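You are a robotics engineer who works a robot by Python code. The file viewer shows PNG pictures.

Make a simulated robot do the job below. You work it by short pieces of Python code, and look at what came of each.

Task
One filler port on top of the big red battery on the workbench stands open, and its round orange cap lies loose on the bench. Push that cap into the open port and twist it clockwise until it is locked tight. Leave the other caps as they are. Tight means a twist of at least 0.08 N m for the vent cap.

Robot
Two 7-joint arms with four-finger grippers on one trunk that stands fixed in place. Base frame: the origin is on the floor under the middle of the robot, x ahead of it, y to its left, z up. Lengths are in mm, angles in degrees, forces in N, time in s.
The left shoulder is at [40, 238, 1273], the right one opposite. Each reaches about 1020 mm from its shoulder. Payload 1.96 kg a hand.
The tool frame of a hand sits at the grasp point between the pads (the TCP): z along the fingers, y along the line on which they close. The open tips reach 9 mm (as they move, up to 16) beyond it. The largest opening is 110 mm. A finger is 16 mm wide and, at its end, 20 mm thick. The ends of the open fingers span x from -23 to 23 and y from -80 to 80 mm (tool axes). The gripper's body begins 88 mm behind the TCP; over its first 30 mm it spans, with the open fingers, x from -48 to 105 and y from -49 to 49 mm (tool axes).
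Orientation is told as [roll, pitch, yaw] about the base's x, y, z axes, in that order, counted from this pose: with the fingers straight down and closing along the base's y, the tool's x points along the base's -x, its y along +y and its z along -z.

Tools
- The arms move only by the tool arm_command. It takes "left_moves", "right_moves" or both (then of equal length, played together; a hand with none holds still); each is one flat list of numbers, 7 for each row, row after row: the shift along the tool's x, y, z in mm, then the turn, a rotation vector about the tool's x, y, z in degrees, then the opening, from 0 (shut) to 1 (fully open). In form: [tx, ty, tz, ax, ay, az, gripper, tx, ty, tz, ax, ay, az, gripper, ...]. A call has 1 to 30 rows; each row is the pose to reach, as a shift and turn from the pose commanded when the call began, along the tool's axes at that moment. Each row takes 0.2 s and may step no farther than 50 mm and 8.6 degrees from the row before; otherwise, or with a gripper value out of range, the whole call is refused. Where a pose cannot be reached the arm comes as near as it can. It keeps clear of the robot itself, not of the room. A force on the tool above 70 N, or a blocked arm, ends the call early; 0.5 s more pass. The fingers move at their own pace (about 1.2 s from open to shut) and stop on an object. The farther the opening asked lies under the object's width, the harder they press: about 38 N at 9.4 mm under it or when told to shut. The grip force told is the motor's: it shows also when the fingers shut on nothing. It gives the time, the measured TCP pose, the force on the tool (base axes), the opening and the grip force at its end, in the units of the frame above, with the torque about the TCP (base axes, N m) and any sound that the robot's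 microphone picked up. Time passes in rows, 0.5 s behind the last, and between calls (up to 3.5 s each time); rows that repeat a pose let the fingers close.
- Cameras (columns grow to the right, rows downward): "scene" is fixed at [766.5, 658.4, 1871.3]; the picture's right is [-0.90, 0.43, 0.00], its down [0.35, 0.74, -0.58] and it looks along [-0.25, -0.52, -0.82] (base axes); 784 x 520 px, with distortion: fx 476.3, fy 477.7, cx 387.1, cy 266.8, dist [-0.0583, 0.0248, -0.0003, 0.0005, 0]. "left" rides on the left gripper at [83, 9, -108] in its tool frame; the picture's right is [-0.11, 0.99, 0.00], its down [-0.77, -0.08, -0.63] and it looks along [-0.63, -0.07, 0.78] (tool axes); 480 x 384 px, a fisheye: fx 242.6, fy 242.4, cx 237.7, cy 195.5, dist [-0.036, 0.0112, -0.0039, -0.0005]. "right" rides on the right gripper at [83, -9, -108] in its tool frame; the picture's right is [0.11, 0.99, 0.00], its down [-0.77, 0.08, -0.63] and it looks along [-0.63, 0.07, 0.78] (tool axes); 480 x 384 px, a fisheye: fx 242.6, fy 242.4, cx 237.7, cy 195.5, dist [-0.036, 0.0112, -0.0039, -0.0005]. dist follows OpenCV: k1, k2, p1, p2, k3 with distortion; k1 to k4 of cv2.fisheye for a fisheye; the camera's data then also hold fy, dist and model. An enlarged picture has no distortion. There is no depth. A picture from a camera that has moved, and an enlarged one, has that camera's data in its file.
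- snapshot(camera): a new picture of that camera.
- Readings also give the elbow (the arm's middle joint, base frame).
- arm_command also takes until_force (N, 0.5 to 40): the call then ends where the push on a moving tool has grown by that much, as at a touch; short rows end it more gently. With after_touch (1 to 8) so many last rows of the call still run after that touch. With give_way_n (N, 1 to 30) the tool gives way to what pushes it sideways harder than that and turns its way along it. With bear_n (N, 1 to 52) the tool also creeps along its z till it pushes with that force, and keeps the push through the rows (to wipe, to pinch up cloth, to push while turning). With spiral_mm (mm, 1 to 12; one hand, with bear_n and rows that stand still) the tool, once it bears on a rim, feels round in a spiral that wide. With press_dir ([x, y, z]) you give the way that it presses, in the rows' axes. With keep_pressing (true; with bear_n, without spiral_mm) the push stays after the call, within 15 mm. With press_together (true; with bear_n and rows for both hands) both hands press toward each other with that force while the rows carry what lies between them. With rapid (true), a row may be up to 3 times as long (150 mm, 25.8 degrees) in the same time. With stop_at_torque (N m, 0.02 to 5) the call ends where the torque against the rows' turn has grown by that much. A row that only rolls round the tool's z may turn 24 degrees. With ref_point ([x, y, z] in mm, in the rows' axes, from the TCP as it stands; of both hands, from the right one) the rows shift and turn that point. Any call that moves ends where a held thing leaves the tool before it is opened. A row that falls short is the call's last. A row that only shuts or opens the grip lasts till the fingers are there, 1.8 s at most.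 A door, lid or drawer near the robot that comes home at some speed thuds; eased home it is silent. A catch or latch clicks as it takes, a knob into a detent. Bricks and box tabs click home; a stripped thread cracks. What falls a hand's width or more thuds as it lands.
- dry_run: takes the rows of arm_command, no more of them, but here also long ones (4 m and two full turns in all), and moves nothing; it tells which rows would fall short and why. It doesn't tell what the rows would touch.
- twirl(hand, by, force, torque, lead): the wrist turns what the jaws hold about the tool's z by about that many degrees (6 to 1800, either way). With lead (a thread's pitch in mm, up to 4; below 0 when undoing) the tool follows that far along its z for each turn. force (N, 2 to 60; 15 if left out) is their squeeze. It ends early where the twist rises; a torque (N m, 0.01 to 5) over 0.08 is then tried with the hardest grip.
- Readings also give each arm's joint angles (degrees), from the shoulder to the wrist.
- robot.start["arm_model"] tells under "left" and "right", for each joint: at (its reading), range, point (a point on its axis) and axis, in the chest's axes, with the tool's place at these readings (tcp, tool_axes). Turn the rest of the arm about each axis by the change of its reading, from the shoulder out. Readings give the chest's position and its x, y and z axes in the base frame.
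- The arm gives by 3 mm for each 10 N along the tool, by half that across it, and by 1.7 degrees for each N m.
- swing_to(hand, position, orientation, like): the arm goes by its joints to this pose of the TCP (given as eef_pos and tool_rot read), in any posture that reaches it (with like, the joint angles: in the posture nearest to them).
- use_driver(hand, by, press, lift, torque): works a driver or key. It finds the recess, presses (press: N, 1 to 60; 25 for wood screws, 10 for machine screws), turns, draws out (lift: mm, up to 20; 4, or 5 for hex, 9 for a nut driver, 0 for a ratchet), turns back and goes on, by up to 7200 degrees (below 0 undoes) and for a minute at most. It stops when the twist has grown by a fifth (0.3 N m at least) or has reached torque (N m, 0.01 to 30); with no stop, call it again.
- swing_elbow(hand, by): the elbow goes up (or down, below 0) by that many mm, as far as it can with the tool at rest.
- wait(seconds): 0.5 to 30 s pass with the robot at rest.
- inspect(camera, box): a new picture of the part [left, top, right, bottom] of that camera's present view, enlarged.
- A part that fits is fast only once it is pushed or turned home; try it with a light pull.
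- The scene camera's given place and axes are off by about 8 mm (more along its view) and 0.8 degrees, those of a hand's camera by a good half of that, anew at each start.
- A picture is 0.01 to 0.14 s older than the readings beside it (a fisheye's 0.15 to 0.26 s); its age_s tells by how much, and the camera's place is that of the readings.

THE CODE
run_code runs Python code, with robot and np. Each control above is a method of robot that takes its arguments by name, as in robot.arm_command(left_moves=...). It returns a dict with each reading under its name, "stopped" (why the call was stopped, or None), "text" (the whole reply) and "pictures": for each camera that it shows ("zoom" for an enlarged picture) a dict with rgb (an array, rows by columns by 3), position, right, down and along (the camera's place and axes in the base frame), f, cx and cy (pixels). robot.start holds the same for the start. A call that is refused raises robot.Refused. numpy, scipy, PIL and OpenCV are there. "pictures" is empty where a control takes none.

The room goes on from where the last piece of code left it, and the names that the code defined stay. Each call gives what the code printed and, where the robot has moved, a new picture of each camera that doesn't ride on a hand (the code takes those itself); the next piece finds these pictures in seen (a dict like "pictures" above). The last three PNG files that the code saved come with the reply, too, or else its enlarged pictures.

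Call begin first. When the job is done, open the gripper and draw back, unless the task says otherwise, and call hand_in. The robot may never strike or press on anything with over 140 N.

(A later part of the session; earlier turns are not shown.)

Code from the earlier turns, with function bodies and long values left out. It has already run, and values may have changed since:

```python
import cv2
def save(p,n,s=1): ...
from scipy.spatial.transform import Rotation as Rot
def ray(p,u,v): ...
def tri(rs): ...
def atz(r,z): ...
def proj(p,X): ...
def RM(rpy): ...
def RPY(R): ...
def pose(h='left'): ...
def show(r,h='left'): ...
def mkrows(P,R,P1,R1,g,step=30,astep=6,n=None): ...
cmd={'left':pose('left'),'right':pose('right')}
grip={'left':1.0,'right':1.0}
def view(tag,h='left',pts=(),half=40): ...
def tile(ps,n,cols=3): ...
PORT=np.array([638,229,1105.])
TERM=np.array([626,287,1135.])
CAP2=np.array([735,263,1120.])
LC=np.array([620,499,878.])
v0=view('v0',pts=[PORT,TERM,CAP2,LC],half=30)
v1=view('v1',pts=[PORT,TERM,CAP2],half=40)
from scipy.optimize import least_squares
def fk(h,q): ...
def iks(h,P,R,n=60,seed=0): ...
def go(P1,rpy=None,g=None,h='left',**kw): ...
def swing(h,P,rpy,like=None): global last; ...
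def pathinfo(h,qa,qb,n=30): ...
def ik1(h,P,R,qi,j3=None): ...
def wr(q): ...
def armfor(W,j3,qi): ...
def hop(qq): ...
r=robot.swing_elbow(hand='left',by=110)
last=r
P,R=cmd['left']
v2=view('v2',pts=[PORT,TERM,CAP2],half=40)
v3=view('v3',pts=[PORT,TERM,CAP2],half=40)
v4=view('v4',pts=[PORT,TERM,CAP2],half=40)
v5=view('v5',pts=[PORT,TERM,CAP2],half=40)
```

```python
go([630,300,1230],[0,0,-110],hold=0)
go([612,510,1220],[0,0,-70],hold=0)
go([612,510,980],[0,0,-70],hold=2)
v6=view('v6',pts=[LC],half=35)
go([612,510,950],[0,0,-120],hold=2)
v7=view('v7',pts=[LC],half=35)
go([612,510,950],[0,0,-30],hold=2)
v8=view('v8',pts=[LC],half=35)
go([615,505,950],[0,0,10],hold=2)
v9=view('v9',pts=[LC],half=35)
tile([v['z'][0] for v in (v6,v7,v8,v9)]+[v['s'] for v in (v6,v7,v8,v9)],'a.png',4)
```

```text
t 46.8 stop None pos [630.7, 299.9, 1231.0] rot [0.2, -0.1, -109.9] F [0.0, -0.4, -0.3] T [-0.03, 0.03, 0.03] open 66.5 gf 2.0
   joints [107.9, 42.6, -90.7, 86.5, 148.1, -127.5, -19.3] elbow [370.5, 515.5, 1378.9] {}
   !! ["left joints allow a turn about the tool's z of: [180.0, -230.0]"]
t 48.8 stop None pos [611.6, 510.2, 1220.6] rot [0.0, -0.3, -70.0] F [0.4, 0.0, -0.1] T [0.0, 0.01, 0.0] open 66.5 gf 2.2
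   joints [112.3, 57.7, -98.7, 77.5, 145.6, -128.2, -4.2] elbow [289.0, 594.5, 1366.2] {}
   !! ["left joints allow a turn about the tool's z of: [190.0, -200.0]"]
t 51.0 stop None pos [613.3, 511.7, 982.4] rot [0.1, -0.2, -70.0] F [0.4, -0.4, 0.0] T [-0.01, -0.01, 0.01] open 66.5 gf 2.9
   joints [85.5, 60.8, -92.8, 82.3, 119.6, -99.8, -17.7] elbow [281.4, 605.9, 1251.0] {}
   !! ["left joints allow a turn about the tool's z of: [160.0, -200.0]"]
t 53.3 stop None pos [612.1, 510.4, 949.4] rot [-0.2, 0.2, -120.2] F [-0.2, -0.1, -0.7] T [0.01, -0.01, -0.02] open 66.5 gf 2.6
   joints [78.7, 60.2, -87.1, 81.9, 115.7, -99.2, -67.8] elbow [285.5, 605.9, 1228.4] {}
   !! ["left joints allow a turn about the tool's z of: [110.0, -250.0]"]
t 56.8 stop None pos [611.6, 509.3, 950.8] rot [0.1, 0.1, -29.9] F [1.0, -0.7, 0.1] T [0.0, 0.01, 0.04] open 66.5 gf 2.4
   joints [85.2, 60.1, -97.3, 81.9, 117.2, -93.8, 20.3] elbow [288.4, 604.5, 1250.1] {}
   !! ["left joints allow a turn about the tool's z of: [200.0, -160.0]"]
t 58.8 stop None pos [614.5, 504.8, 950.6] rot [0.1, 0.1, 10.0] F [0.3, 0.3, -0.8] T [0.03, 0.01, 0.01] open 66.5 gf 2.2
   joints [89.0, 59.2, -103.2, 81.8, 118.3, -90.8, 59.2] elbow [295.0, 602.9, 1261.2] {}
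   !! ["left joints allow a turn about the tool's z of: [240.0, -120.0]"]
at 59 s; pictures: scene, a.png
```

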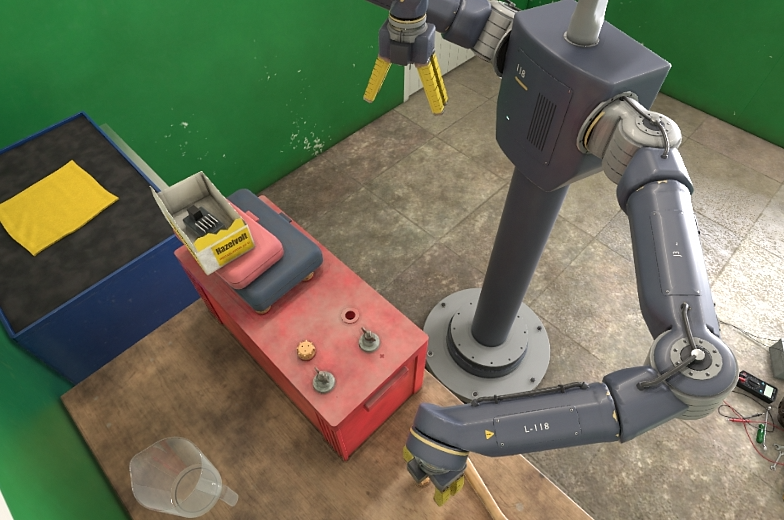

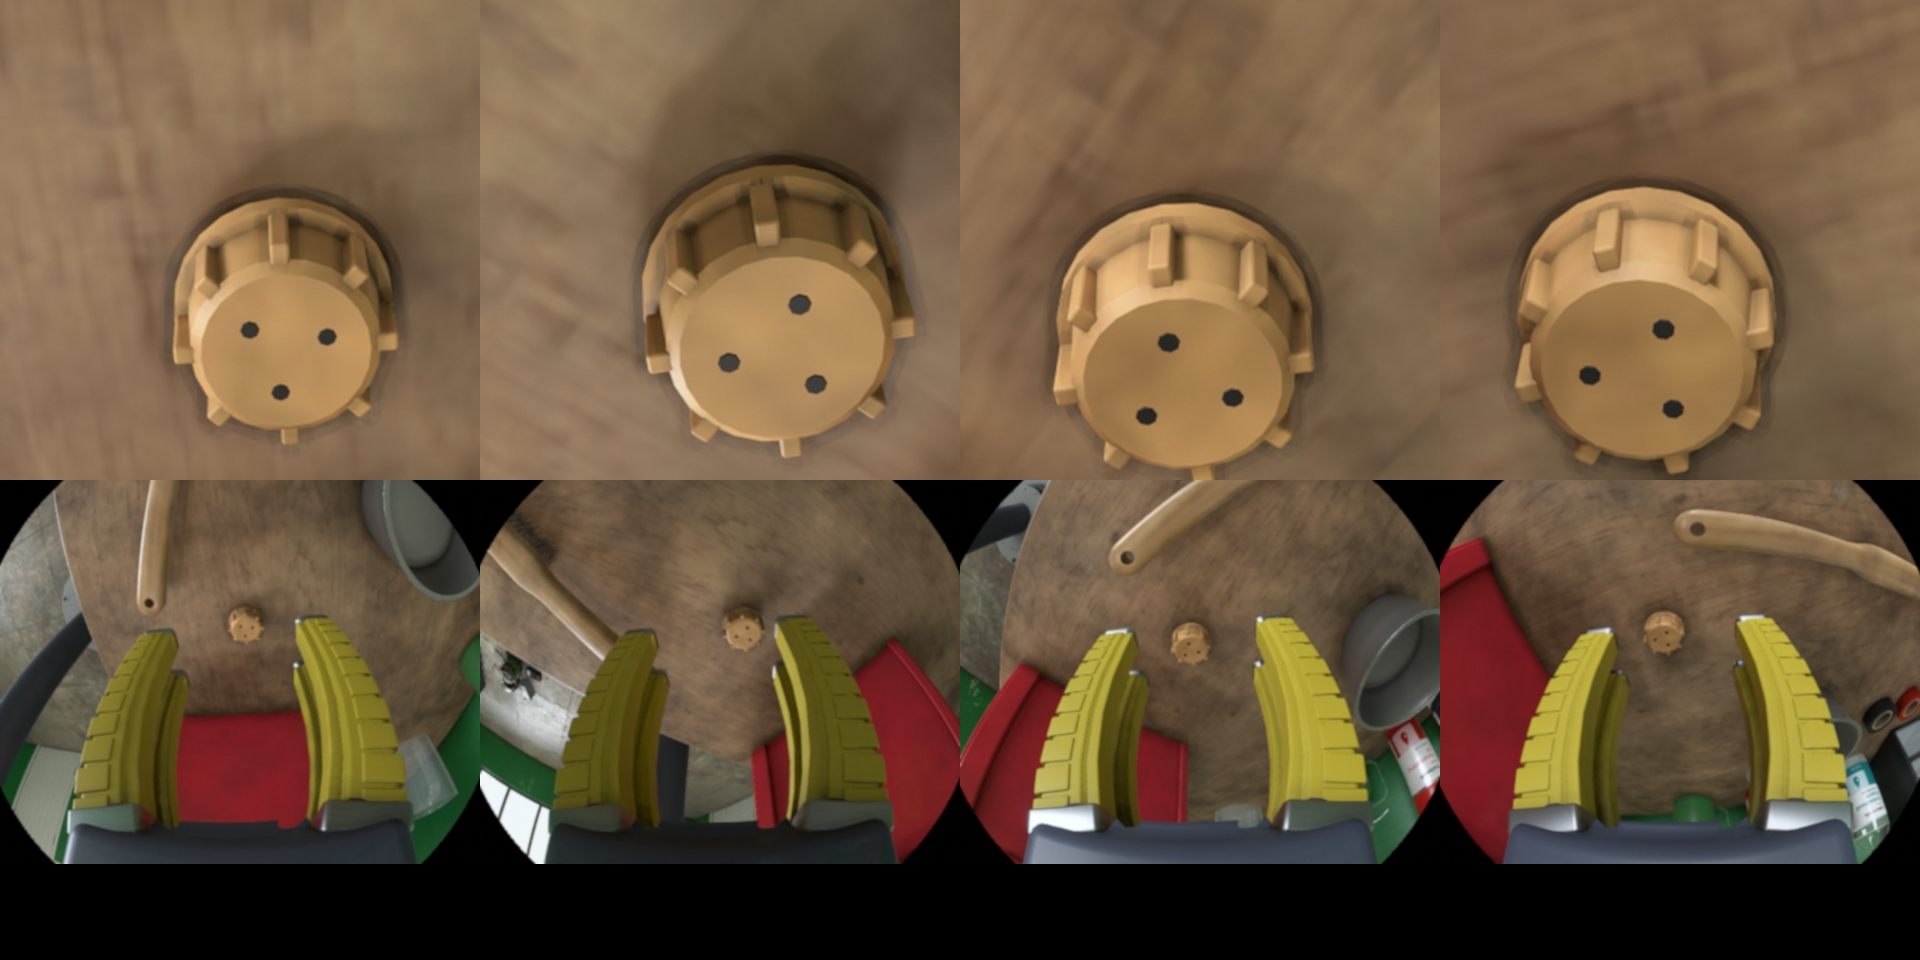

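```python
def dark(p,u,v,r=16):
    g=p['rgb'].astype(float)[:,:,0];u=int(u);v=int(v)
    w=g[v-r:v+r+1,u-r:u+r+1];th=(w.min()+np.median(w))/2
    m=w<th;yy,xx=np.nonzero(m);return u-r+xx.mean(),v-r+yy.mean()
def hole(p,u,v):
    g=p['rgb'][:,:,1].astype(float);m=(g<55).astype(np.uint8)
    n,lab=cv2.connectedComponents(m);m=(lab==lab[int(v),int(u)]).astype(np.uint8)
    c=max(cv2.findContours(m,cv2.RETR_EXTERNAL,cv2.CHAIN_APPROX_NONE)[0],key=len)
    return cv2.fitEllipse(c),c[:,0,:]
obs=[]
for v,uv in [(v0,(243,275)),(v1,(249,270)),(v2,(232,265)),(v3,(251,277)),(v4,(268,256)),(v5,(269,248))]:
    e,c=hole(v['z'][0],*uv);print(np.round(e[0],1),np.round(e[1],1));obs.append(('port',v,v['z'][0],e[0]))
def cen(p,hs,r=16): return np.mean([dark(p,*h,r=r) for h in hs],0)
for v,hs in [(v1,[(230,236),(210,264),(254,268)]),(v2,[(226,226),(193,258),(251,261)]),(v4,[(207,287),(266,255),(249,309)]),(v5,[(254,101),(307,141),(246,190)])]:
    obs.append(('cap2',v,v['z'][2],cen(v['z'][2],hs,14)))
for v,uv in [(v0,(274,321)),(v1,(259,307)),(v3,(305,309)),(v4,(311,217)),(v5,(228,230))]: obs.append(('term',v,v['z'][1],uv))
for v,uv in [(v1,(424,233)),(v5,(62,46))]: obs.append(('plus',v,v['z'][1],uv))
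for v,uv in [(v0,(178,317)),(v2,(143,326)),(v3,(208,391)),(v4,(341,342)),(v5,(369,248))]: obs.append(('wing',v,v['z'][1],uv))
obs.append(('lc',v0,v0['z'][3],cen(v0['z'][3],[(208,296),(238,283),(229,314)],9)))
for v,hs in [(v6,[(250,330),(327,337),(281,392)]),(v7,[(320,304),(249,362),(336,384)]),(v8,[(209,342),(273,397),(186,416)]),(v9,[(223,329),(150,375),(233,409)])]:
    obs.append(('lc',v,v['z'][0],cen(v['z'][0],hs,20)))
def corr(p,Rt,x):
    q=dict(p);dR=Rt@Rot.from_rotvec(np.radians(x[3:6])).as_matrix()@Rt.T
    q['position']=np.array(p['position'])+Rt@x[:3]
    for k in ('right','down','along'): q[k]=dR@np.array(p[k])
    return q
names=['port','cap2','term','plus','wing','lc']
X0=np.array([PORT,CAP2,TERM,[610,320,1102],[630,270,1135],LC],float)
def res(x):
    out=[]
    for n,v,p,uv in obs:
        X=x[6+3*names.index(n):9+3*names.index(n)]
        o,d=ray(corr(p,RM(v['rot']),x),*uv)
        w=0.3 if n in('wing','term') else 1
        out+=list(np.cross(X-o,d)/np.linalg.norm(X-o)*200*w/0.3)
    return np.r_[out,x[:3]/3,x[3:6]/0.4]
s=least_squares(res,np.r_[np.zeros(6),X0.ravel()]);CAL=s.x[:6]
sd=np.sqrt(np.diag(np.linalg.inv(s.jac.T@s.jac)))
print('cal',CAL,sd[:6]);F={}
for i,n in enumerate(names): F[n]=s.x[6+3*i:9+3*i];print(n,F[n],sd[6+3*i:9+3*i])
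print((np.linalg.norm(s.fun[:-6].reshape(-1,3),axis=1)*0.3).round(2))
```

```text
[242.6 274.3] [ 80.1 101.8]
[248.7 269.8] [68.4 83.8]
[231.6 264.6] [115.4 125.4]
[250.4 276.7] [111.7 124.5]
[267.2 255.2] [114.1 125.5]
[268.2 247.7] [116.8 126.1]
cal [-4.93 -1.95  0.35 -0.06  0.17 -0.46] [0.64 0.38 2.99 0.09 0.12 0.16]
port [ 640.92  226.84 1111.41] [0.19 0.19 3.1 ]
cap2 [ 737.59  259.62 1125.96] [0.53 0.38 3.11]
term [ 632.61  291.26 1150.41] [0.45 0.46 3.25]
plus [ 623.18  323.05 1109.3 ] [0.34 0.38 3.18]
wing [ 637.66  276.11 1145.53] [0.45 0.44 3.2 ]
lc [624.12 494.33 906.78] [0.2  0.19 3.08]
[0.63 0.59 0.25 0.52 1.26 0.8  0.29 0.03 1.16 0.83 0.27 0.26 0.28 0.49
 0.34 0.09 0.07 0.21 0.19 0.33 0.51 0.36 0.3  1.99 1.08 1.26 0.54]
at 59 s; pictures: none, as the robot has not moved
```

```python
def C(v,i=0): return corr(v['z'][i],RM(v['rot']),CAL)
def rad(p,uv,z,c): 
    d=atz(ray(p,*uv),z)-c;return round(np.hypot(*d[:2]),1),round(np.degrees(np.arctan2(d[1],d[0])),1)
p=C(v6);zt=F['lc'][2]
print('ribs',[rad(p,uv,zt-1.5,F['lc']) for uv in [(173,355),(398,341),(290,443),(212,422),(367,412),(278,250)]])
print('top edge',[rad(p,uv,zt,F['lc']) for uv in [(201,352),(371,348),(286,272)]])
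for dz in (10,12,13,14,15): print(dz,'flange',[rad(p,uv,zt-dz,F['lc']) for uv in [(175,300),(394,290),(282,198),(210,228),(355,222)]])
p=C(v4);e,c=hole(v4['z'][0],268,256)
print('hole r',np.mean([rad(p,uv,F['port'][2],F['port'])[0] for uv in c[::10].astype(float)]),'rim',[rad(p,uv,F['port'][2],F['port']) for uv in [(157,250),(380,250),(268,353)]])
d=F['term']-F['port'];print('term',np.hypot(*d[:2]),np.degrees(np.arctan2(d[1],d[0])),d[2])
d=F['wing']-F['port'];print('wing',np.hypot(*d[:2]),np.degrees(np.arctan2(d[1],d[0])),d[2])
# brush hole for bench height
rs=[ray(corr(v['s'],RM(v['rot']),CAL),*uv) for v,uv in [(v6,(149,123)),(v8,(167,78)),(v9,(257,49))]]
print('brush',tri(rs))
```

```text
ribs [(np.float64(13.2), np.float64(-164.1)), (np.float64(17.1), np.float64(20.0)), (np.float64(14.5), np.float64(-63.9)), (np.float64(13.4), np.float64(-112.2)), (np.float64(16.3), np.float64(-20.0)), (np.float64(14.7), np.float64(101.6))]
top edge [(np.float64(9.4), np.float64(-171.1)), (np.float64(13.4), np.float64(20.6)), (np.float64(12.5), np.float64(96.3))]
10 flange [(np.float64(13.5), np.float64(179.3)), (np.float64(17.7), np.float64(30.6)), (np.float64(18.1), np.float64(100.0)), (np.float64(16.1), np.float64(134.6)), (np.float64(18.5), np.float64(67.2))]
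12 flange [(np.float64(13.3), np.float64(-176.4)), (np.float64(17.7), np.float64(27.3)), (np.float64(17.3), np.float64(99.5)), (np.float64(15.4), np.float64(136.3)), (np.float64(17.9), np.float64(65.1))]
13 flange [(np.float64(13.3), np.float64(-174.3)), (np.float64(17.7), np.float64(25.7)), (np.float64(16.9), np.float64(99.2)), (np.float64(15.0), np.float64(137.2)), (np.float64(17.6), np.float64(64.0))]
14 flange [(np.float64(13.3), np.float64(-172.1)), (np.float64(17.7), np.float64(24.0)), (np.float64(16.5), np.float64(99.0)), (np.float64(14.6), np.float64(138.2)), (np.float64(17.4), np.float64(62.8))]
15 flange [(np.float64(13.2), np.float64(-170.0)), (np.float64(17.8), np.float64(22.4)), (np.float64(16.0), np.float64(98.7)), (np.float64(14.3), np.float64(139.3)), (np.float64(17.1), np.float64(61.6))]
hole r 9.237142857142858 rim [(np.float64(16.0), np.float64(176.2)), (np.float64(16.8), np.float64(11.9)), (np.float64(15.1), np.float64(-84.0))]
term 64.95107352754016 97.34707214394558 39.00235540573385
wing 49.371078100516456 93.78477012896442 34.12106802903236
brush (array([543.85, 508.51, 920.34]), [0.9, 1.55, 0.81])
at 59 s; pictures: none, as the robot has not moved
```

```python
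def projN(p,X):
    d=X-p['position'];c=np.stack([d@p['right'],d@p['down'],d@p['along']],-1).reshape(-1,1,3)
    K=np.array([[p['f'],0,p['cx']],[0,p.get('fy',p['f']),p['cy']],[0,0,1.]])
    if p.get('model')=='fisheye': return cv2.fisheye.projectPoints(c,np.zeros(3),np.zeros(3),K,np.array(p['dist'],float))[0].reshape(X.shape[:-1]+(2,))
    return (c[:,0,:2]/c[:,0,2:]*[K[0,0],K[1,1]]+K[:2,2]).reshape(X.shape[:-1]+(2,))
xs,ys=np.meshgrid(np.arange(570,690,0.7),np.arange(450,580,0.7))
def ortho(v,z):
    p=corr(v['s'],RM(v['rot']),CAL);uv=projN(p,np.stack([xs,ys,np.full_like(xs,z)],-1)).astype(np.float32)
    im=cv2.remap(p['rgb'],uv[...,0],uv[...,1],cv2.INTER_LINEAR).astype(np.float32)
    ok=(im[...,2]>0.5*im[...,0])&(im[...,1]>0.68*im[...,0])&(im[...,1]<0.9*im[...,0])&(uv[...,1]>3)&(np.hypot(xs-624,ys-494)>35)
    ok=cv2.erode(ok.astype(np.uint8),np.ones((15,15)))>0
    g=im.mean(2);return cv2.GaussianBlur(g,(0,0),1)-cv2.GaussianBlur(g,(0,0),4),ok
for a,b in [(v7,v8),(v7,v9),(v8,v9)]:
    sc_=[]
    for z in np.arange(855,900,1.):
        A,oa=ortho(a,z);B,ob=ortho(b,z);m=oa&ob
        sc_.append((round(np.corrcoef(A[m],B[m])[0,1],2),z,m.sum()))
    print(sorted(sc_)[::-1][:3])
go([612,550,950],[0,0,-70],g=0.235,hold=5)
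go([612,555,925],[0,0,-70],hold=2)
tv=view('tips',pts=[np.array([612,555,915.])],half=70);tile([tv['z'][0],tv['s']],'a.png')
```

```text
[(np.float64(0.78), np.float64(882.0), np.int64(13149)), (np.float64(0.78), np.float64(881.0), np.int64(13283)), (np.float64(0.67), np.float64(880.0), np.int64(13426))]
[(np.float64(0.72), np.float64(883.0), np.int64(13984)), (np.float64(0.64), np.float64(884.0), np.int64(13886)), (np.float64(0.62), np.float64(882.0), np.int64(14078))]
[(np.float64(0.72), np.float64(887.0), np.int64(10057)), (np.float64(0.72), np.float64(886.0), np.int64(10175)), (np.float64(0.7), np.float64(888.0), np.int64(9877))]
t 62.7 stop None pos [612.2, 549.5, 950.4] rot [0.0, -0.2, -69.9] F [0.1, -0.1, 0.3] T [-0.01, 0.01, 0.01] open 27.7 gf 3.9
   joints [81.9, 61.4, -92.1, 77.2, 117.6, -96.1, -24.9] elbow [280.3, 608.2, 1237.9] {}
   !! ["left joints allow a turn about the tool's z of: [150.0, -210.0]"]
t 63.4 stop None pos [612.8, 555.6, 925.8] rot [-0.1, -0.2, -70.0] F [0.0, -0.2, 0.7] T [0.04, -0.01, 0.0] open 27.7 gf 3.9
   joints [79.1, 60.9, -91.6, 75.3, 115.8, -93.1, -27.5] elbow [279.2, 607.0, 1227.2] {}
   !! ["left joints allow a turn about the tool's z of: [150.0, -210.0]"]
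at 63 s; pictures: scene, a.png
```

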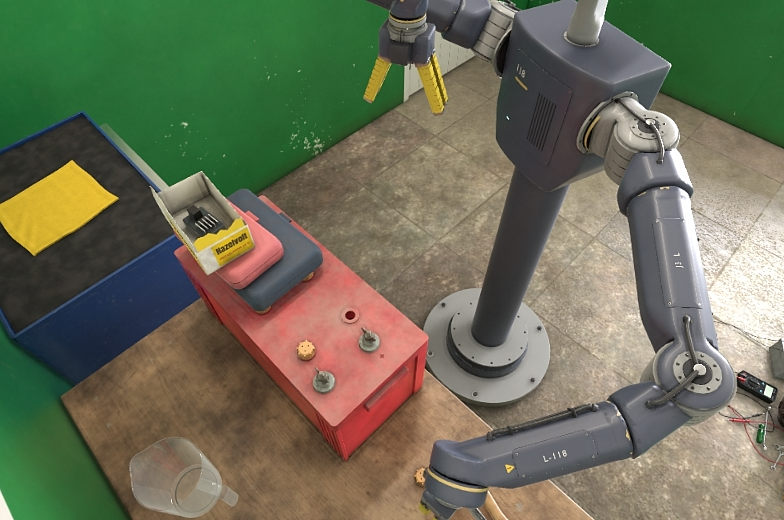

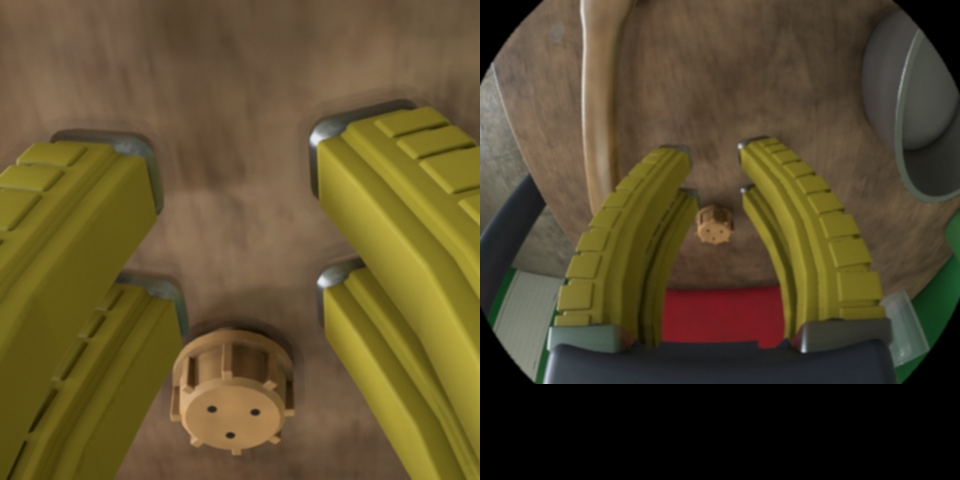

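```python
go([612,555,908],hold=1)
r=go([612,555,885],step=1.0,until_force=3,hold=0)
tt=view('touch',pts=[np.array([612,555,885.])],half=70)
zt_=r['left_eef_pos'][2]
go([612,555,zt_+35],[0,0,-70],hold=1)
tile([tt['z'][0],tt['s']],'a.png')
```

```text
t 64.0 stop None pos [612.6, 554.9, 907.3] rot [-0.1, -0.2, -69.9] F [0.1, 0.2, -0.3] T [0.01, -0.02, 0.0] open 27.7 gf 4.3
   joints [77.4, 60.3, -91.4, 74.3, 114.6, -91.2, -28.6] elbow [281.6, 607.5, 1216.9] {}
   !! ["left joints allow a turn about the tool's z of: [150.0, -210.0]"]
t 67.7 stop stopped in row 16 (left hand): the force on the tool changed by as much as was asked; the commanded pose now lies on the row's line, as far along as the tool got pos [612.7, 554.9, 895.8] rot [0.0, -0.2, -69.9] F [0.5, -0.3, 1.0] T [0.04, -0.03, 0.02] open 27.7 gf 4.0
   joints [76.0, 59.9, -91.1, 73.5, 113.6, -89.7, -29.5] elbow [283.2, 605.9, 1211.7] {}
   !! ["left joints allow a turn about the tool's z of: [140.0, -210.0]", "stopped in row 16 (left hand): the force on the tool changed by as much as was asked; the commanded pose now lies on the row's line, as far along as the tool got"]
t 68.4 stop None pos [611.5, 554.6, 930.4] rot [0.3, 0.2, -69.9] F [-0.2, 0.1, 0.4] T [0.01, -0.03, -0.03] open 27.7 gf 4.2
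   joints [79.1, 61.1, -90.8, 75.9, 115.2, -94.0, -26.5] elbow [280.2, 612.0, 1226.7] {}
   !! ["left joints allow a turn about the tool's z of: [150.0, -210.0]"]
at 68 s; pictures: scene, a.png
```

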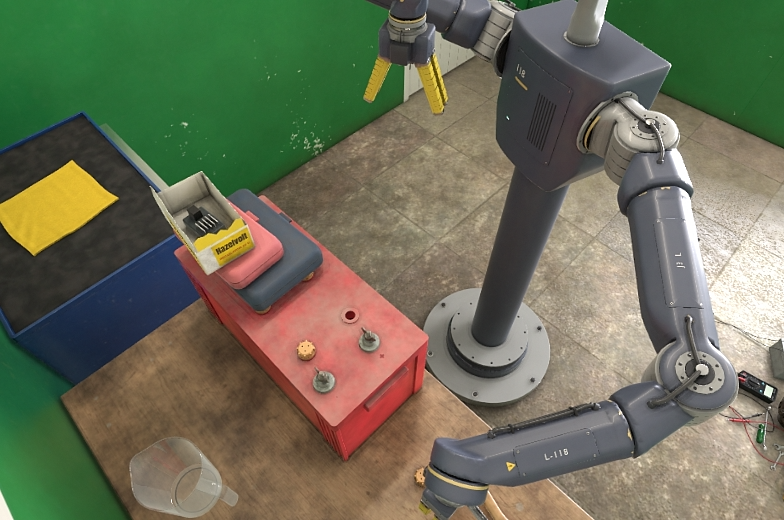

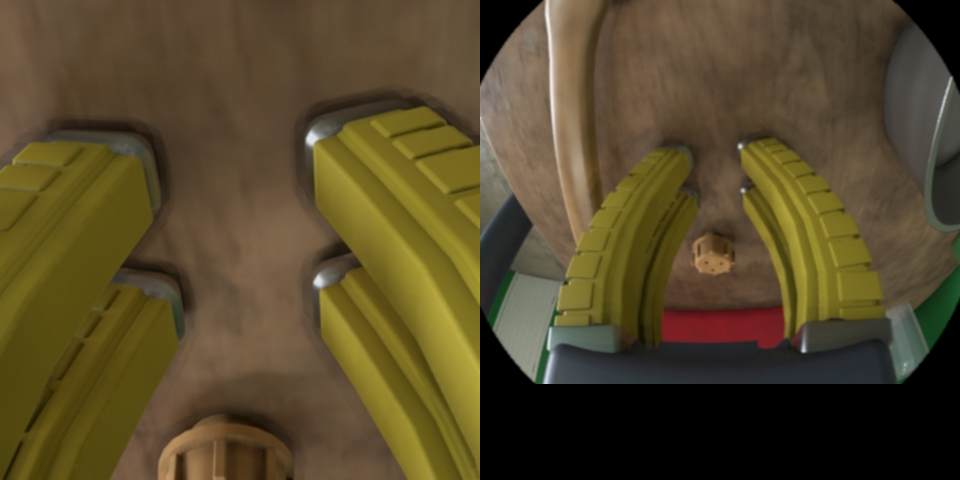

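```python
go([612,530,1210],[0,0,-20],hold=0)
P,R=cmd['right']
for Pt,rpy in [([440,160,1170],[0,-42,20]),([440,140,1170],[0,-42,25]),([430,100,1170],[0,-42,32])]:
    print(RM(rpy)[:,2],robot.dry_run(right_moves=mkrows(P,R,Pt,RM(rpy),1,n=8))['text'])
```

```text
t 70.9 stop None pos [610.5, 530.2, 1208.3] rot [0.2, 0.3, -19.9] F [1.0, 0.3, -0.2] T [-0.01, -0.02, 0.04] open 27.7 gf 4.0
   joints [113.6, 58.6, -102.7, 76.7, 143.6, -125.0, 41.6] elbow [280.9, 596.0, 1368.7] {}
   !! ["left joints allow a turn about the tool's z of: [240.0, -150.0]"]
[ 0.63  0.23 -0.74] every row is in reach
[ 0.61  0.28 -0.74] every row is in reach
[ 0.57  0.35 -0.74] every row is in reach
at 71 s; pictures: scene
```

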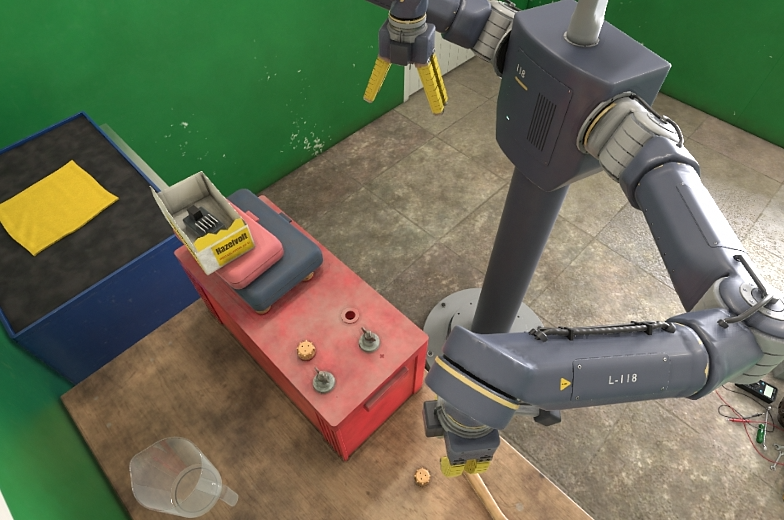

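```python
go([440,140,1165],[0,-42,25],h='right',g=1.0,hold=2)
go([641,260,1215],[0,0,22],hold=0)
go([641,227,1185],[0,0,22],hold=3)
pr=view('prof',h='right',pts=[np.array([641,227,1150.])],half=50)
save(pr['z'][0],'a.png',2);save(pr['s'],'b.png',2)
print(pr['s']['position'])
```

```text
t 73.1 stop None pos [438.0, 136.7, 1168.7] rot [-0.2, -42.0, 25.3] F [0.3, -0.4, -0.3] T [-0.02, 0.03, 0.0] open 110.0 gf 0.0
   joints [105.9, 2.3, -91.6, 128.3, -153.5, 107.5, -110.3] elbow [467.7, -224.4, 1392.0] {}
   !! ["right joints allow a turn about the tool's z of: [290.0, -120.0]"]
t 75.6 stop None pos [637.8, 258.8, 1214.6] rot [0.2, -0.1, 21.8] F [0.1, 0.1, 0.7] T [0.04, 0.04, 0.04] open 27.7 gf 3.3
   joints [119.6, 36.6, -113.3, 86.6, 146.8, -105.5, 99.8] elbow [372.3, 475.3, 1444.4] {}
   !! ["left joints allow a turn about the tool's z of: [310.0, -90.0]"]
t 76.7 stop None pos [637.7, 227.8, 1183.6] rot [0.3, -0.1, 21.8] F [-1.1, -0.3, 0.2] T [0.03, 0.0, -0.01] open 27.7 gf 4.1
   joints [116.9, 34.2, -113.0, 88.2, 143.5, -101.5, 101.7] elbow [388.3, 457.8, 1436.2] {}
   !! ["left joints allow a turn about the tool's z of: [320.0, -90.0]"]
[ 321.5   73.8 1192.7]
at 77 s; pictures: scene, a.png, b.png
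```

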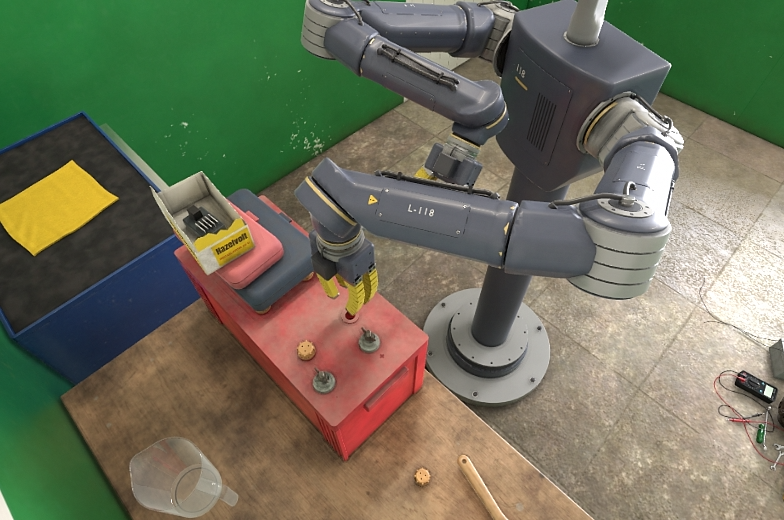

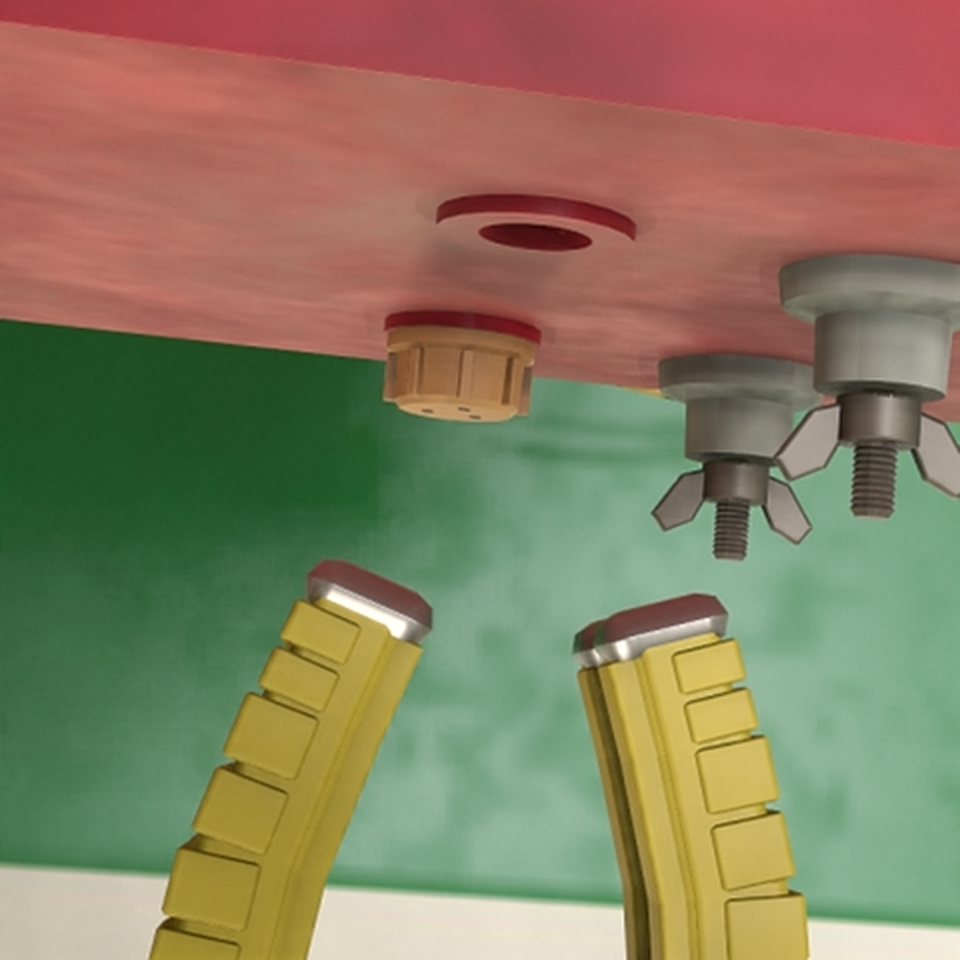

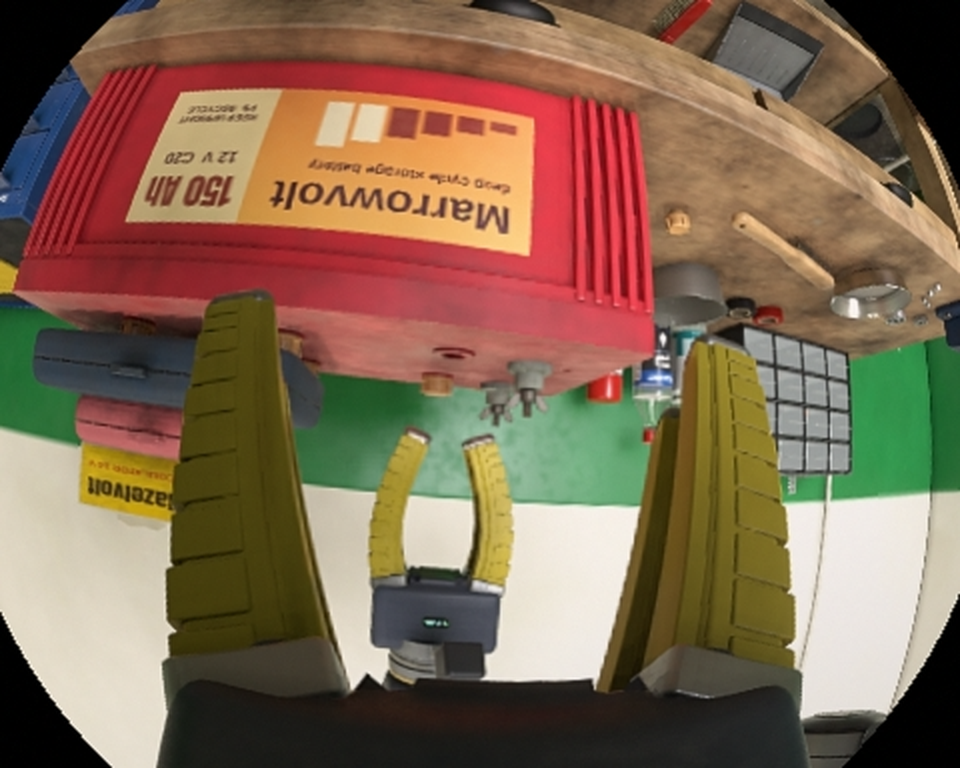

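```python
def exact(P1,rpy,g=None,h='left',tol=0.5,it=3,**kw):
    for k in range(it):
        cmd[h]=pose(h)
        go(P1,rpy,g,h,hold=2,**kw)
        P,R=pose(h)
        if last['stopped']: break
        if np.linalg.norm(P-P1)<tol and np.linalg.norm(Rot.from_matrix(R@RM(rpy).T).as_rotvec(degrees=True))<0.35: break
for v,uvs,hs in [(v8,[(98,388),(351,358),(200,265),(290,291),(122,315),(155,460),(322,440)],None),(v9,[(80,378),(330,330),(167,250),(264,265),(146,457),(238,465),(312,420)],None)]:
    p=C(v);c=atz(ray(p,*[o[3] for o in obs if o[0]=='lc' and o[1] is v][0]),F['lc'][2]);print(c)
    print([(float(a),float(b),round(float(b%45),1)) for a,b in [rad(p,uv,F['lc'][2]-2,c) for uv in uvs]])
cmd['left']=pose('left')
go([635,280,1225],[0,0,0],hold=0)
go([622,500,1215],[0,0,-70],g=0.39,hold=0)
go([624,496,960],[0,0,-70],hold=0)
exact([624.1,494.3,935],[0,0,-70])
va=view('pre',pts=[F['lc']],half=45);tile([va['z'][0],va['s']],'a.png')
print(proj(C(va),F['lc']))
```

```text
[623.3  493.54 906.78]
[(14.6, -119.0, 16.0), (14.9, 63.5, 18.5), (14.5, 153.3, 18.3), (13.4, 109.6, 19.6), (13.7, -161.3, 18.7), (14.6, -70.5, 19.5), (14.8, 16.6, 16.6)]
[624.58 494.07 906.78]
[(14.2, -77.4, 12.6), (14.9, 109.9, 19.9), (14.1, -162.2, 17.8), (13.9, 153.5, 18.5), (14.7, -25.0, 20.0), (14.4, 19.1, 19.1), (14.6, 62.4, 17.4)]
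t 78.0 stop None pos [640.2, 279.8, 1225.2] rot [-0.1, 0.2, 0.0] F [-0.3, -0.4, 0.5] T [-0.02, -0.03, -0.03] open 27.7 gf 3.8
   joints [117.3, 38.9, -108.1, 84.9, 147.7, -112.0, 79.6] elbow [367.5, 492.6, 1429.5] {}
   !! ["left joints allow a turn about the tool's z of: [290.0, -120.0]"]
t 80.8 stop None pos [621.1, 499.2, 1214.0] rot [0.0, -0.1, -70.0] F [-0.5, 0.5, 0.1] T [0.02, -0.04, -0.05] open 43.2 gf 3.7
   joints [105.5, 56.5, -88.8, 77.0, 144.7, -133.4, 0.7] elbow [300.2, 590.1, 1346.6] {}
   !! ["left joints allow a turn about the tool's z of: [190.0, -200.0]"]
t 83.0 stop None pos [625.8, 492.4, 958.7] rot [-0.1, 0.0, -69.9] F [-0.1, -0.7, -0.4] T [0.01, 0.0, -0.02] open 43.2 gf 3.3
   joints [76.8, 57.7, -82.0, 80.8, 116.1, -103.5, -14.7] elbow [297.8, 594.2, 1215.1] {}
   !! ["left joints allow a turn about the tool's z of: [160.0, -190.0]"]
t 84.0 stop None pos [623.5, 495.2, 936.2] rot [0.0, 0.0, -69.8] F [0.2, -0.4, 0.3] T [0.01, 0.0, -0.03] open 43.2 gf 3.0
   joints [74.3, 57.5, -81.7, 80.0, 113.7, -100.7, -16.5] elbow [295.4, 592.5, 1205.5] {}
   !! ["left joints allow a turn about the tool's z of: [160.0, -190.0]"]
t 84.6 stop None pos [624.7, 495.5, 933.1] rot [-0.1, 0.0, -70.3] F [-0.3, -0.2, 0.1] T [0.0, -0.02, 0.0] open 43.2 gf 3.3
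   joints [74.1, 57.4, -81.6, 79.9, 113.6, -100.6, -16.9] elbow [295.5, 592.1, 1207.2] {}
   !! ["left joints allow a turn about the tool's z of: [160.0, -190.0]"]
t 85.3 stop None pos [624.1, 492.9, 935.7] rot [0.0, 0.0, -69.8] F [0.3, 0.1, -0.5] T [-0.03, 0.02, 0.01] open 43.2 gf 2.9
   joints [74.3, 57.5, -81.7, 80.2, 113.7, -100.7, -16.2] elbow [299.0, 595.8, 1207.5] {}
   !! ["left joints allow a turn about the tool's z of: [160.0, -190.0]"]
[247.33 221.11]
at 85 s; pictures: scene, a.png
```

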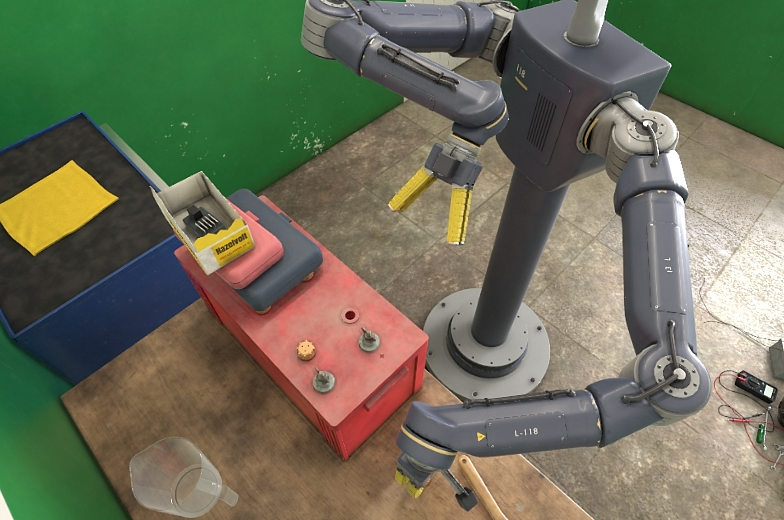

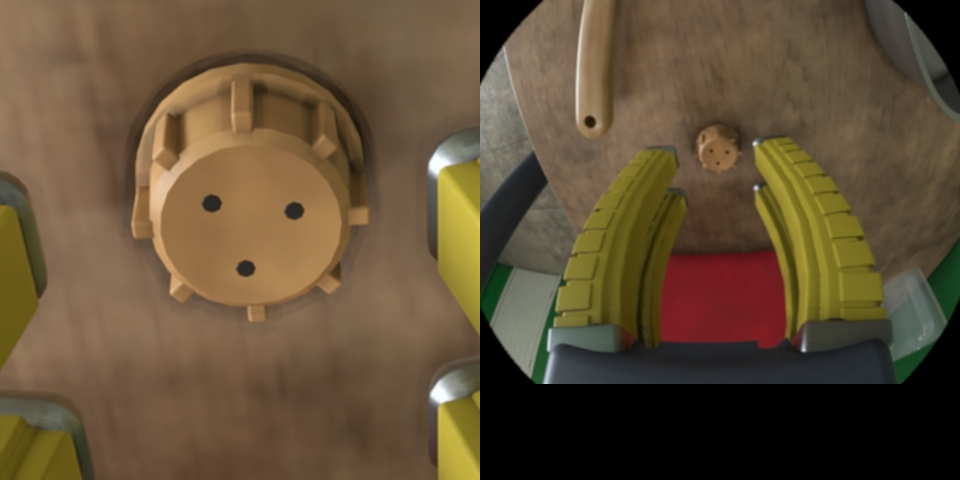

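```python
def blobs(p):
    g=p['rgb'][:,:,0].astype(float);m=(g<75).astype(np.uint8)
    n,lab,st,ce=cv2.connectedComponentsWithStats(m)
    out=[]
    for i in range(1,n):
        x,y,w,h,a=st[i]
        if 40<a<900 and a>0.6*w*h and 0.6<w/h<1.8:
            ring=cv2.dilate((lab==i).astype(np.uint8),np.ones((13,13)))>0
            ring&=~(cv2.dilate((lab==i).astype(np.uint8),np.ones((7,7)))>0)
            col=p['rgb'][ring].mean(0)
            if col[0]>110 and 0.62<col[1]/col[0]<0.82 and col[2]/col[0]<0.6: out.append(ce[i])
    return np.array(out)
def toolray(v,uv,i=0):
    R=RM(v['rot']);o,d=ray(C(v,i),*uv);return R.T@(o-v['pos']),R.T@d
def rel(d=(0,0,0),a=(0,0,0),g=None,h='left',n=None,hold=2,**kw):
    global last
    if g is None: g=grip[h]
    d=np.array(d,float);a=np.array(a,float)
    if n is None: n=max(1,int(np.ceil(max(np.linalg.norm(d)/15,np.linalg.norm(a)/5))))
    rows=[]
    for i in range(1,n+1): rows+=list(d*i/n)+list(a*i/n)+[g]
    rows+=rows[-7:]*hold
    r=robot.arm_command(**{h+'_moves':[float(x) for x in rows]},**kw);last=r;grip[h]=g
    P,R=cmd[h];cmd[h]=(P+R@d,R@Rot.from_rotvec(a,degrees=True).as_matrix()) if r['stopped'] is None else pose(h)
    show(r,h)
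    extra=[l for l in r['text'].split('\n') if not l.startswith(('left_','right_','chest','t:','left joints allow','right joints allow','stopped in'))]
    if extra: print('   !!',extra)
    return r
b=blobs(va['z'][0]);print(b)
t=atz(toolray(va,b.mean(0)),935.3-906.8);print('cap in tool',t)
rel([t[0],t[1],16],[0,0,1.5])
vb=view('pre2',pts=[F['lc']],half=45)
b=blobs(vb['z'][0]);print(b)
t2=atz(toolray(vb,b.mean(0)),935.3-16-906.8);print('cap in tool',t2)
tile([vb['z'][0],vb['s']],'a.png')
```

```text
[[211.5  203.04]
 [293.92 210.51]
 [245.41 268.08]]
cap in tool [ 0.68  0.81 28.5 ]
t 86.3 stop None pos [623.9, 493.3, 920.4] rot [0.0, 0.0, -71.3] F [0.8, -0.1, 0.2] T [-0.01, 0.04, -0.01] open 43.2 gf 3.4
   joints [72.6, 57.0, -81.3, 79.4, 112.3, -99.1, -18.6] elbow [296.1, 593.3, 1197.1] {}
[[203.8  190.69]
 [294.55 196.83]
 [243.21 258.06]]
cap in tool [ 1.49  0.33 12.5 ]
at 86 s; pictures: scene, a.png
```

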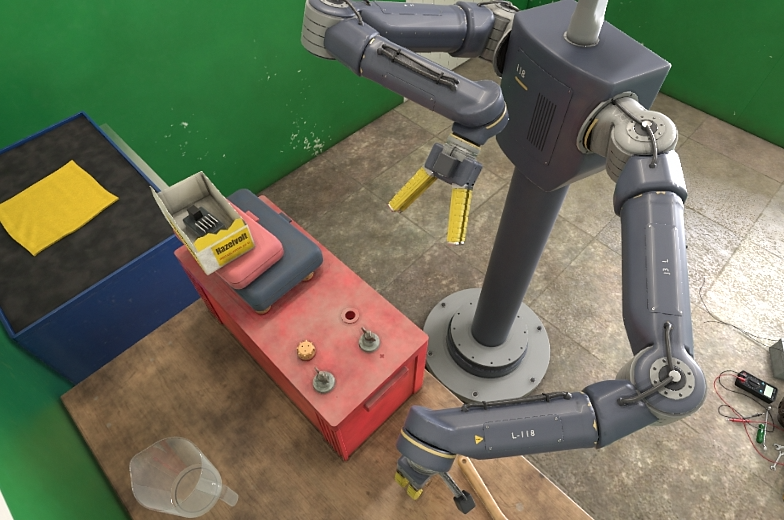

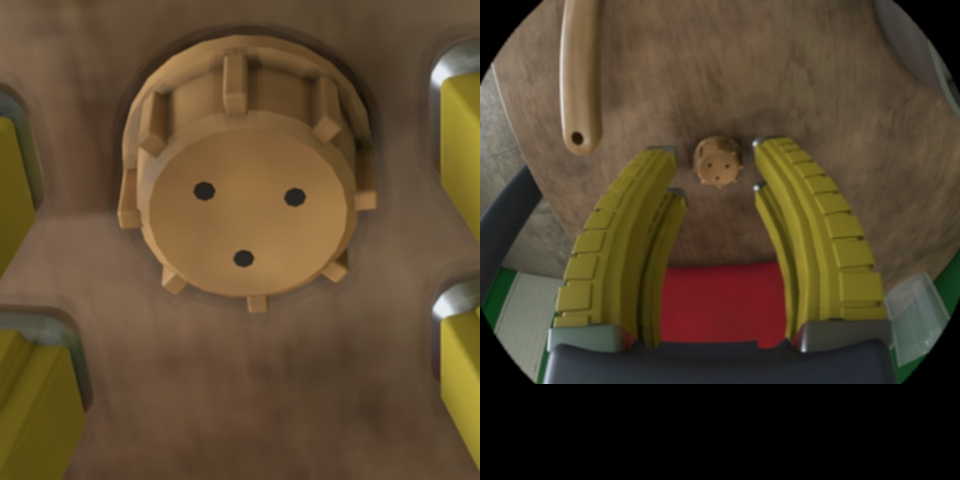

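```python
def holer(v,z,i=0):
    b=blobs(v['z'][i]);P=np.array([atz(toolray(v,u,i),z) for u in b]);c=P.mean(0)
    return c,np.linalg.norm(P-c,axis=1),np.degrees(np.arctan2((P-c)[:,1],(P-c)[:,0]))
for v in (v6,v7,v8,v9,tv,tt,va,vb):
    try: print(v['tag'],*holer(v,v['pos'][2]-906.8))
    except Exception as e: print(v['tag'],'n/a')
rel([0.8,0.2,13],until_force=4,n=6)
vc=view('pre3',pts=[F['lc']+[0,0,-4]],half=55)
print(*holer(vc,vc['pos'][2]-906.8))
tile([vc['z'][0],vc['s']],'a.png')
```

```text
v6 [-14.71   6.7   75.6 ] [13.52  5.1   5.63 10.41] [   7.78  -96.23  117.2  -170.23]
v7 [-9.98 20.46 42.6 ] [7.2  8.63 3.15 9.55] [ -4.73 -85.15 161.21 121.07]
v8 [-18.22  -4.57  44.  ] [ 7.29 10.04  3.07  8.8 ] [ -35.5    90.92  134.01 -114.47]
v9 [ -8.22 -12.4   43.8 ] [5.9  5.92 5.91] [ 31.34 -88.69 151.18]
code31:3: RuntimeWarning: Mean of empty slice.
  b=blobs(v['z'][i]);P=np.array([atz(toolray(v,u,i),z) for u in b]);c=P.mean(0)
numpy/_core/_methods.py:144: RuntimeWarning: invalid value encountered in scalar divide
  ret = ret.dtype.type(ret / rcount)
tips n/a
touch n/a
pre [ 0.38  0.79 28.9 ] [5.96 5.96 5.95] [ -48.5    71.66 -168.42]
pre2 [ 0.7   0.26 13.6 ] [5.91 5.9  5.89] [ -50.04   70.19 -170.02]
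t 88.0 stop None pos [624.7, 492.9, 908.1] rot [0.0, 0.0, -71.3] F [0.0, 1.3, -1.2] T [-0.03, 0.03, -0.01] open 43.2 gf 3.2
   joints [71.4, 56.8, -81.2, 78.8, 111.1, -97.6, -19.5] elbow [295.3, 589.8, 1190.8] {}
[ 2.75 -0.56  1.3 ] [5.94 5.92 5.9 ] [ -50.02   70.28 -170.01]
at 88 s; pictures: scene, a.png
```

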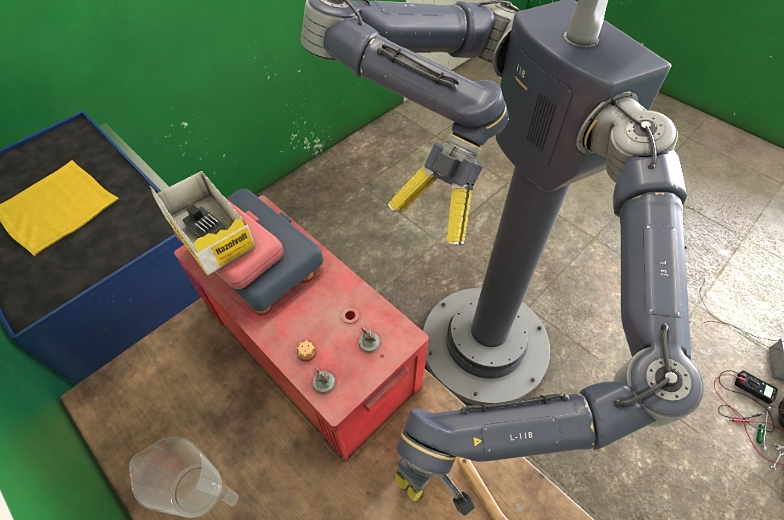

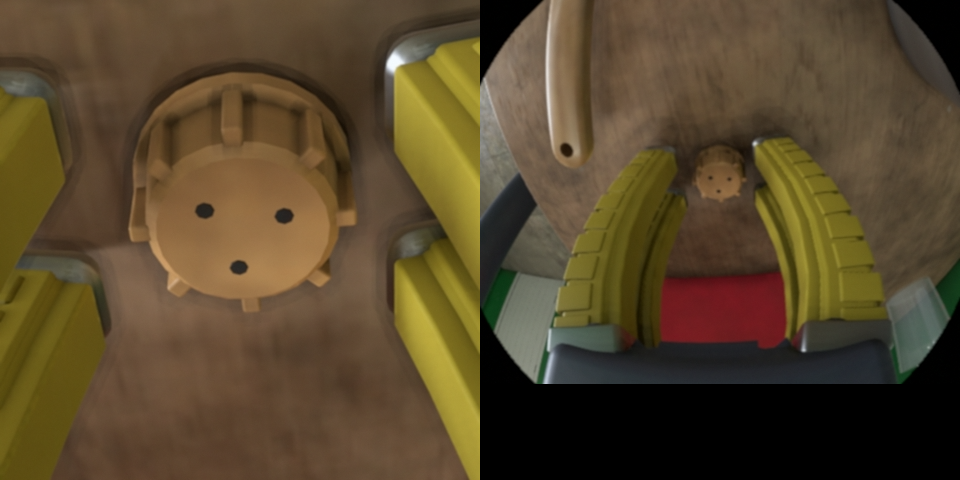

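```python
for z in (3,5,7):
    print(z,[atz(toolray(vc,uv),z)[:2] for uv in [(387,62),(387,140),(391,248),(391,318),(62,95),(70,170),(103,275),(111,335)]])
rel([2.2,-0.4,1.0],hold=3)
vd=view('pre4',pts=[F['lc']+[0,0,-4]],half=55)
print(*holer(vd,vd['pos'][2]-906.8))
save(vd['z'][0],'a.png',2)
```

```text
3 [array([24.3, 18.5]), array([13.69, 18.49]), array([-3.17, 18.99]), array([-15.65,  19.01]), array([ 23.73, -20.34]), array([ 13.19, -21.48]), array([ -3.98, -20.32]), array([-14.98, -21.13])]
5 [array([23.27, 18.74]), array([12.47, 18.72]), array([-4.7 , 19.24]), array([-17.42,  19.25]), array([ 22.7 , -20.82]), array([ 11.95, -21.98]), array([ -5.53, -20.8 ]), array([-16.73, -21.63])]
7 [array([22.25, 18.98]), array([11.25, 18.96]), array([-6.23, 19.48]), array([-19.18,  19.49]), array([ 21.66, -21.3 ]), array([ 10.72, -22.48]), array([ -7.07, -21.28]), array([-18.48, -22.12])]
t 88.9 stop None pos [622.3, 496.9, 906.5] rot [0.0, -0.1, -71.3] F [0.5, 0.4, 0.6] T [0.0, -0.01, 0.0] open 43.2 gf 3.5
   joints [71.2, 57.0, -81.1, 78.7, 111.0, -97.4, -19.9] elbow [297.7, 592.6, 1189.3] {}
[-3.16  0.67 -0.3 ] [5.93 5.92 5.9 ] [ -50.24   69.97 -170.21]
at 89 s; pictures: scene, a.png
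```

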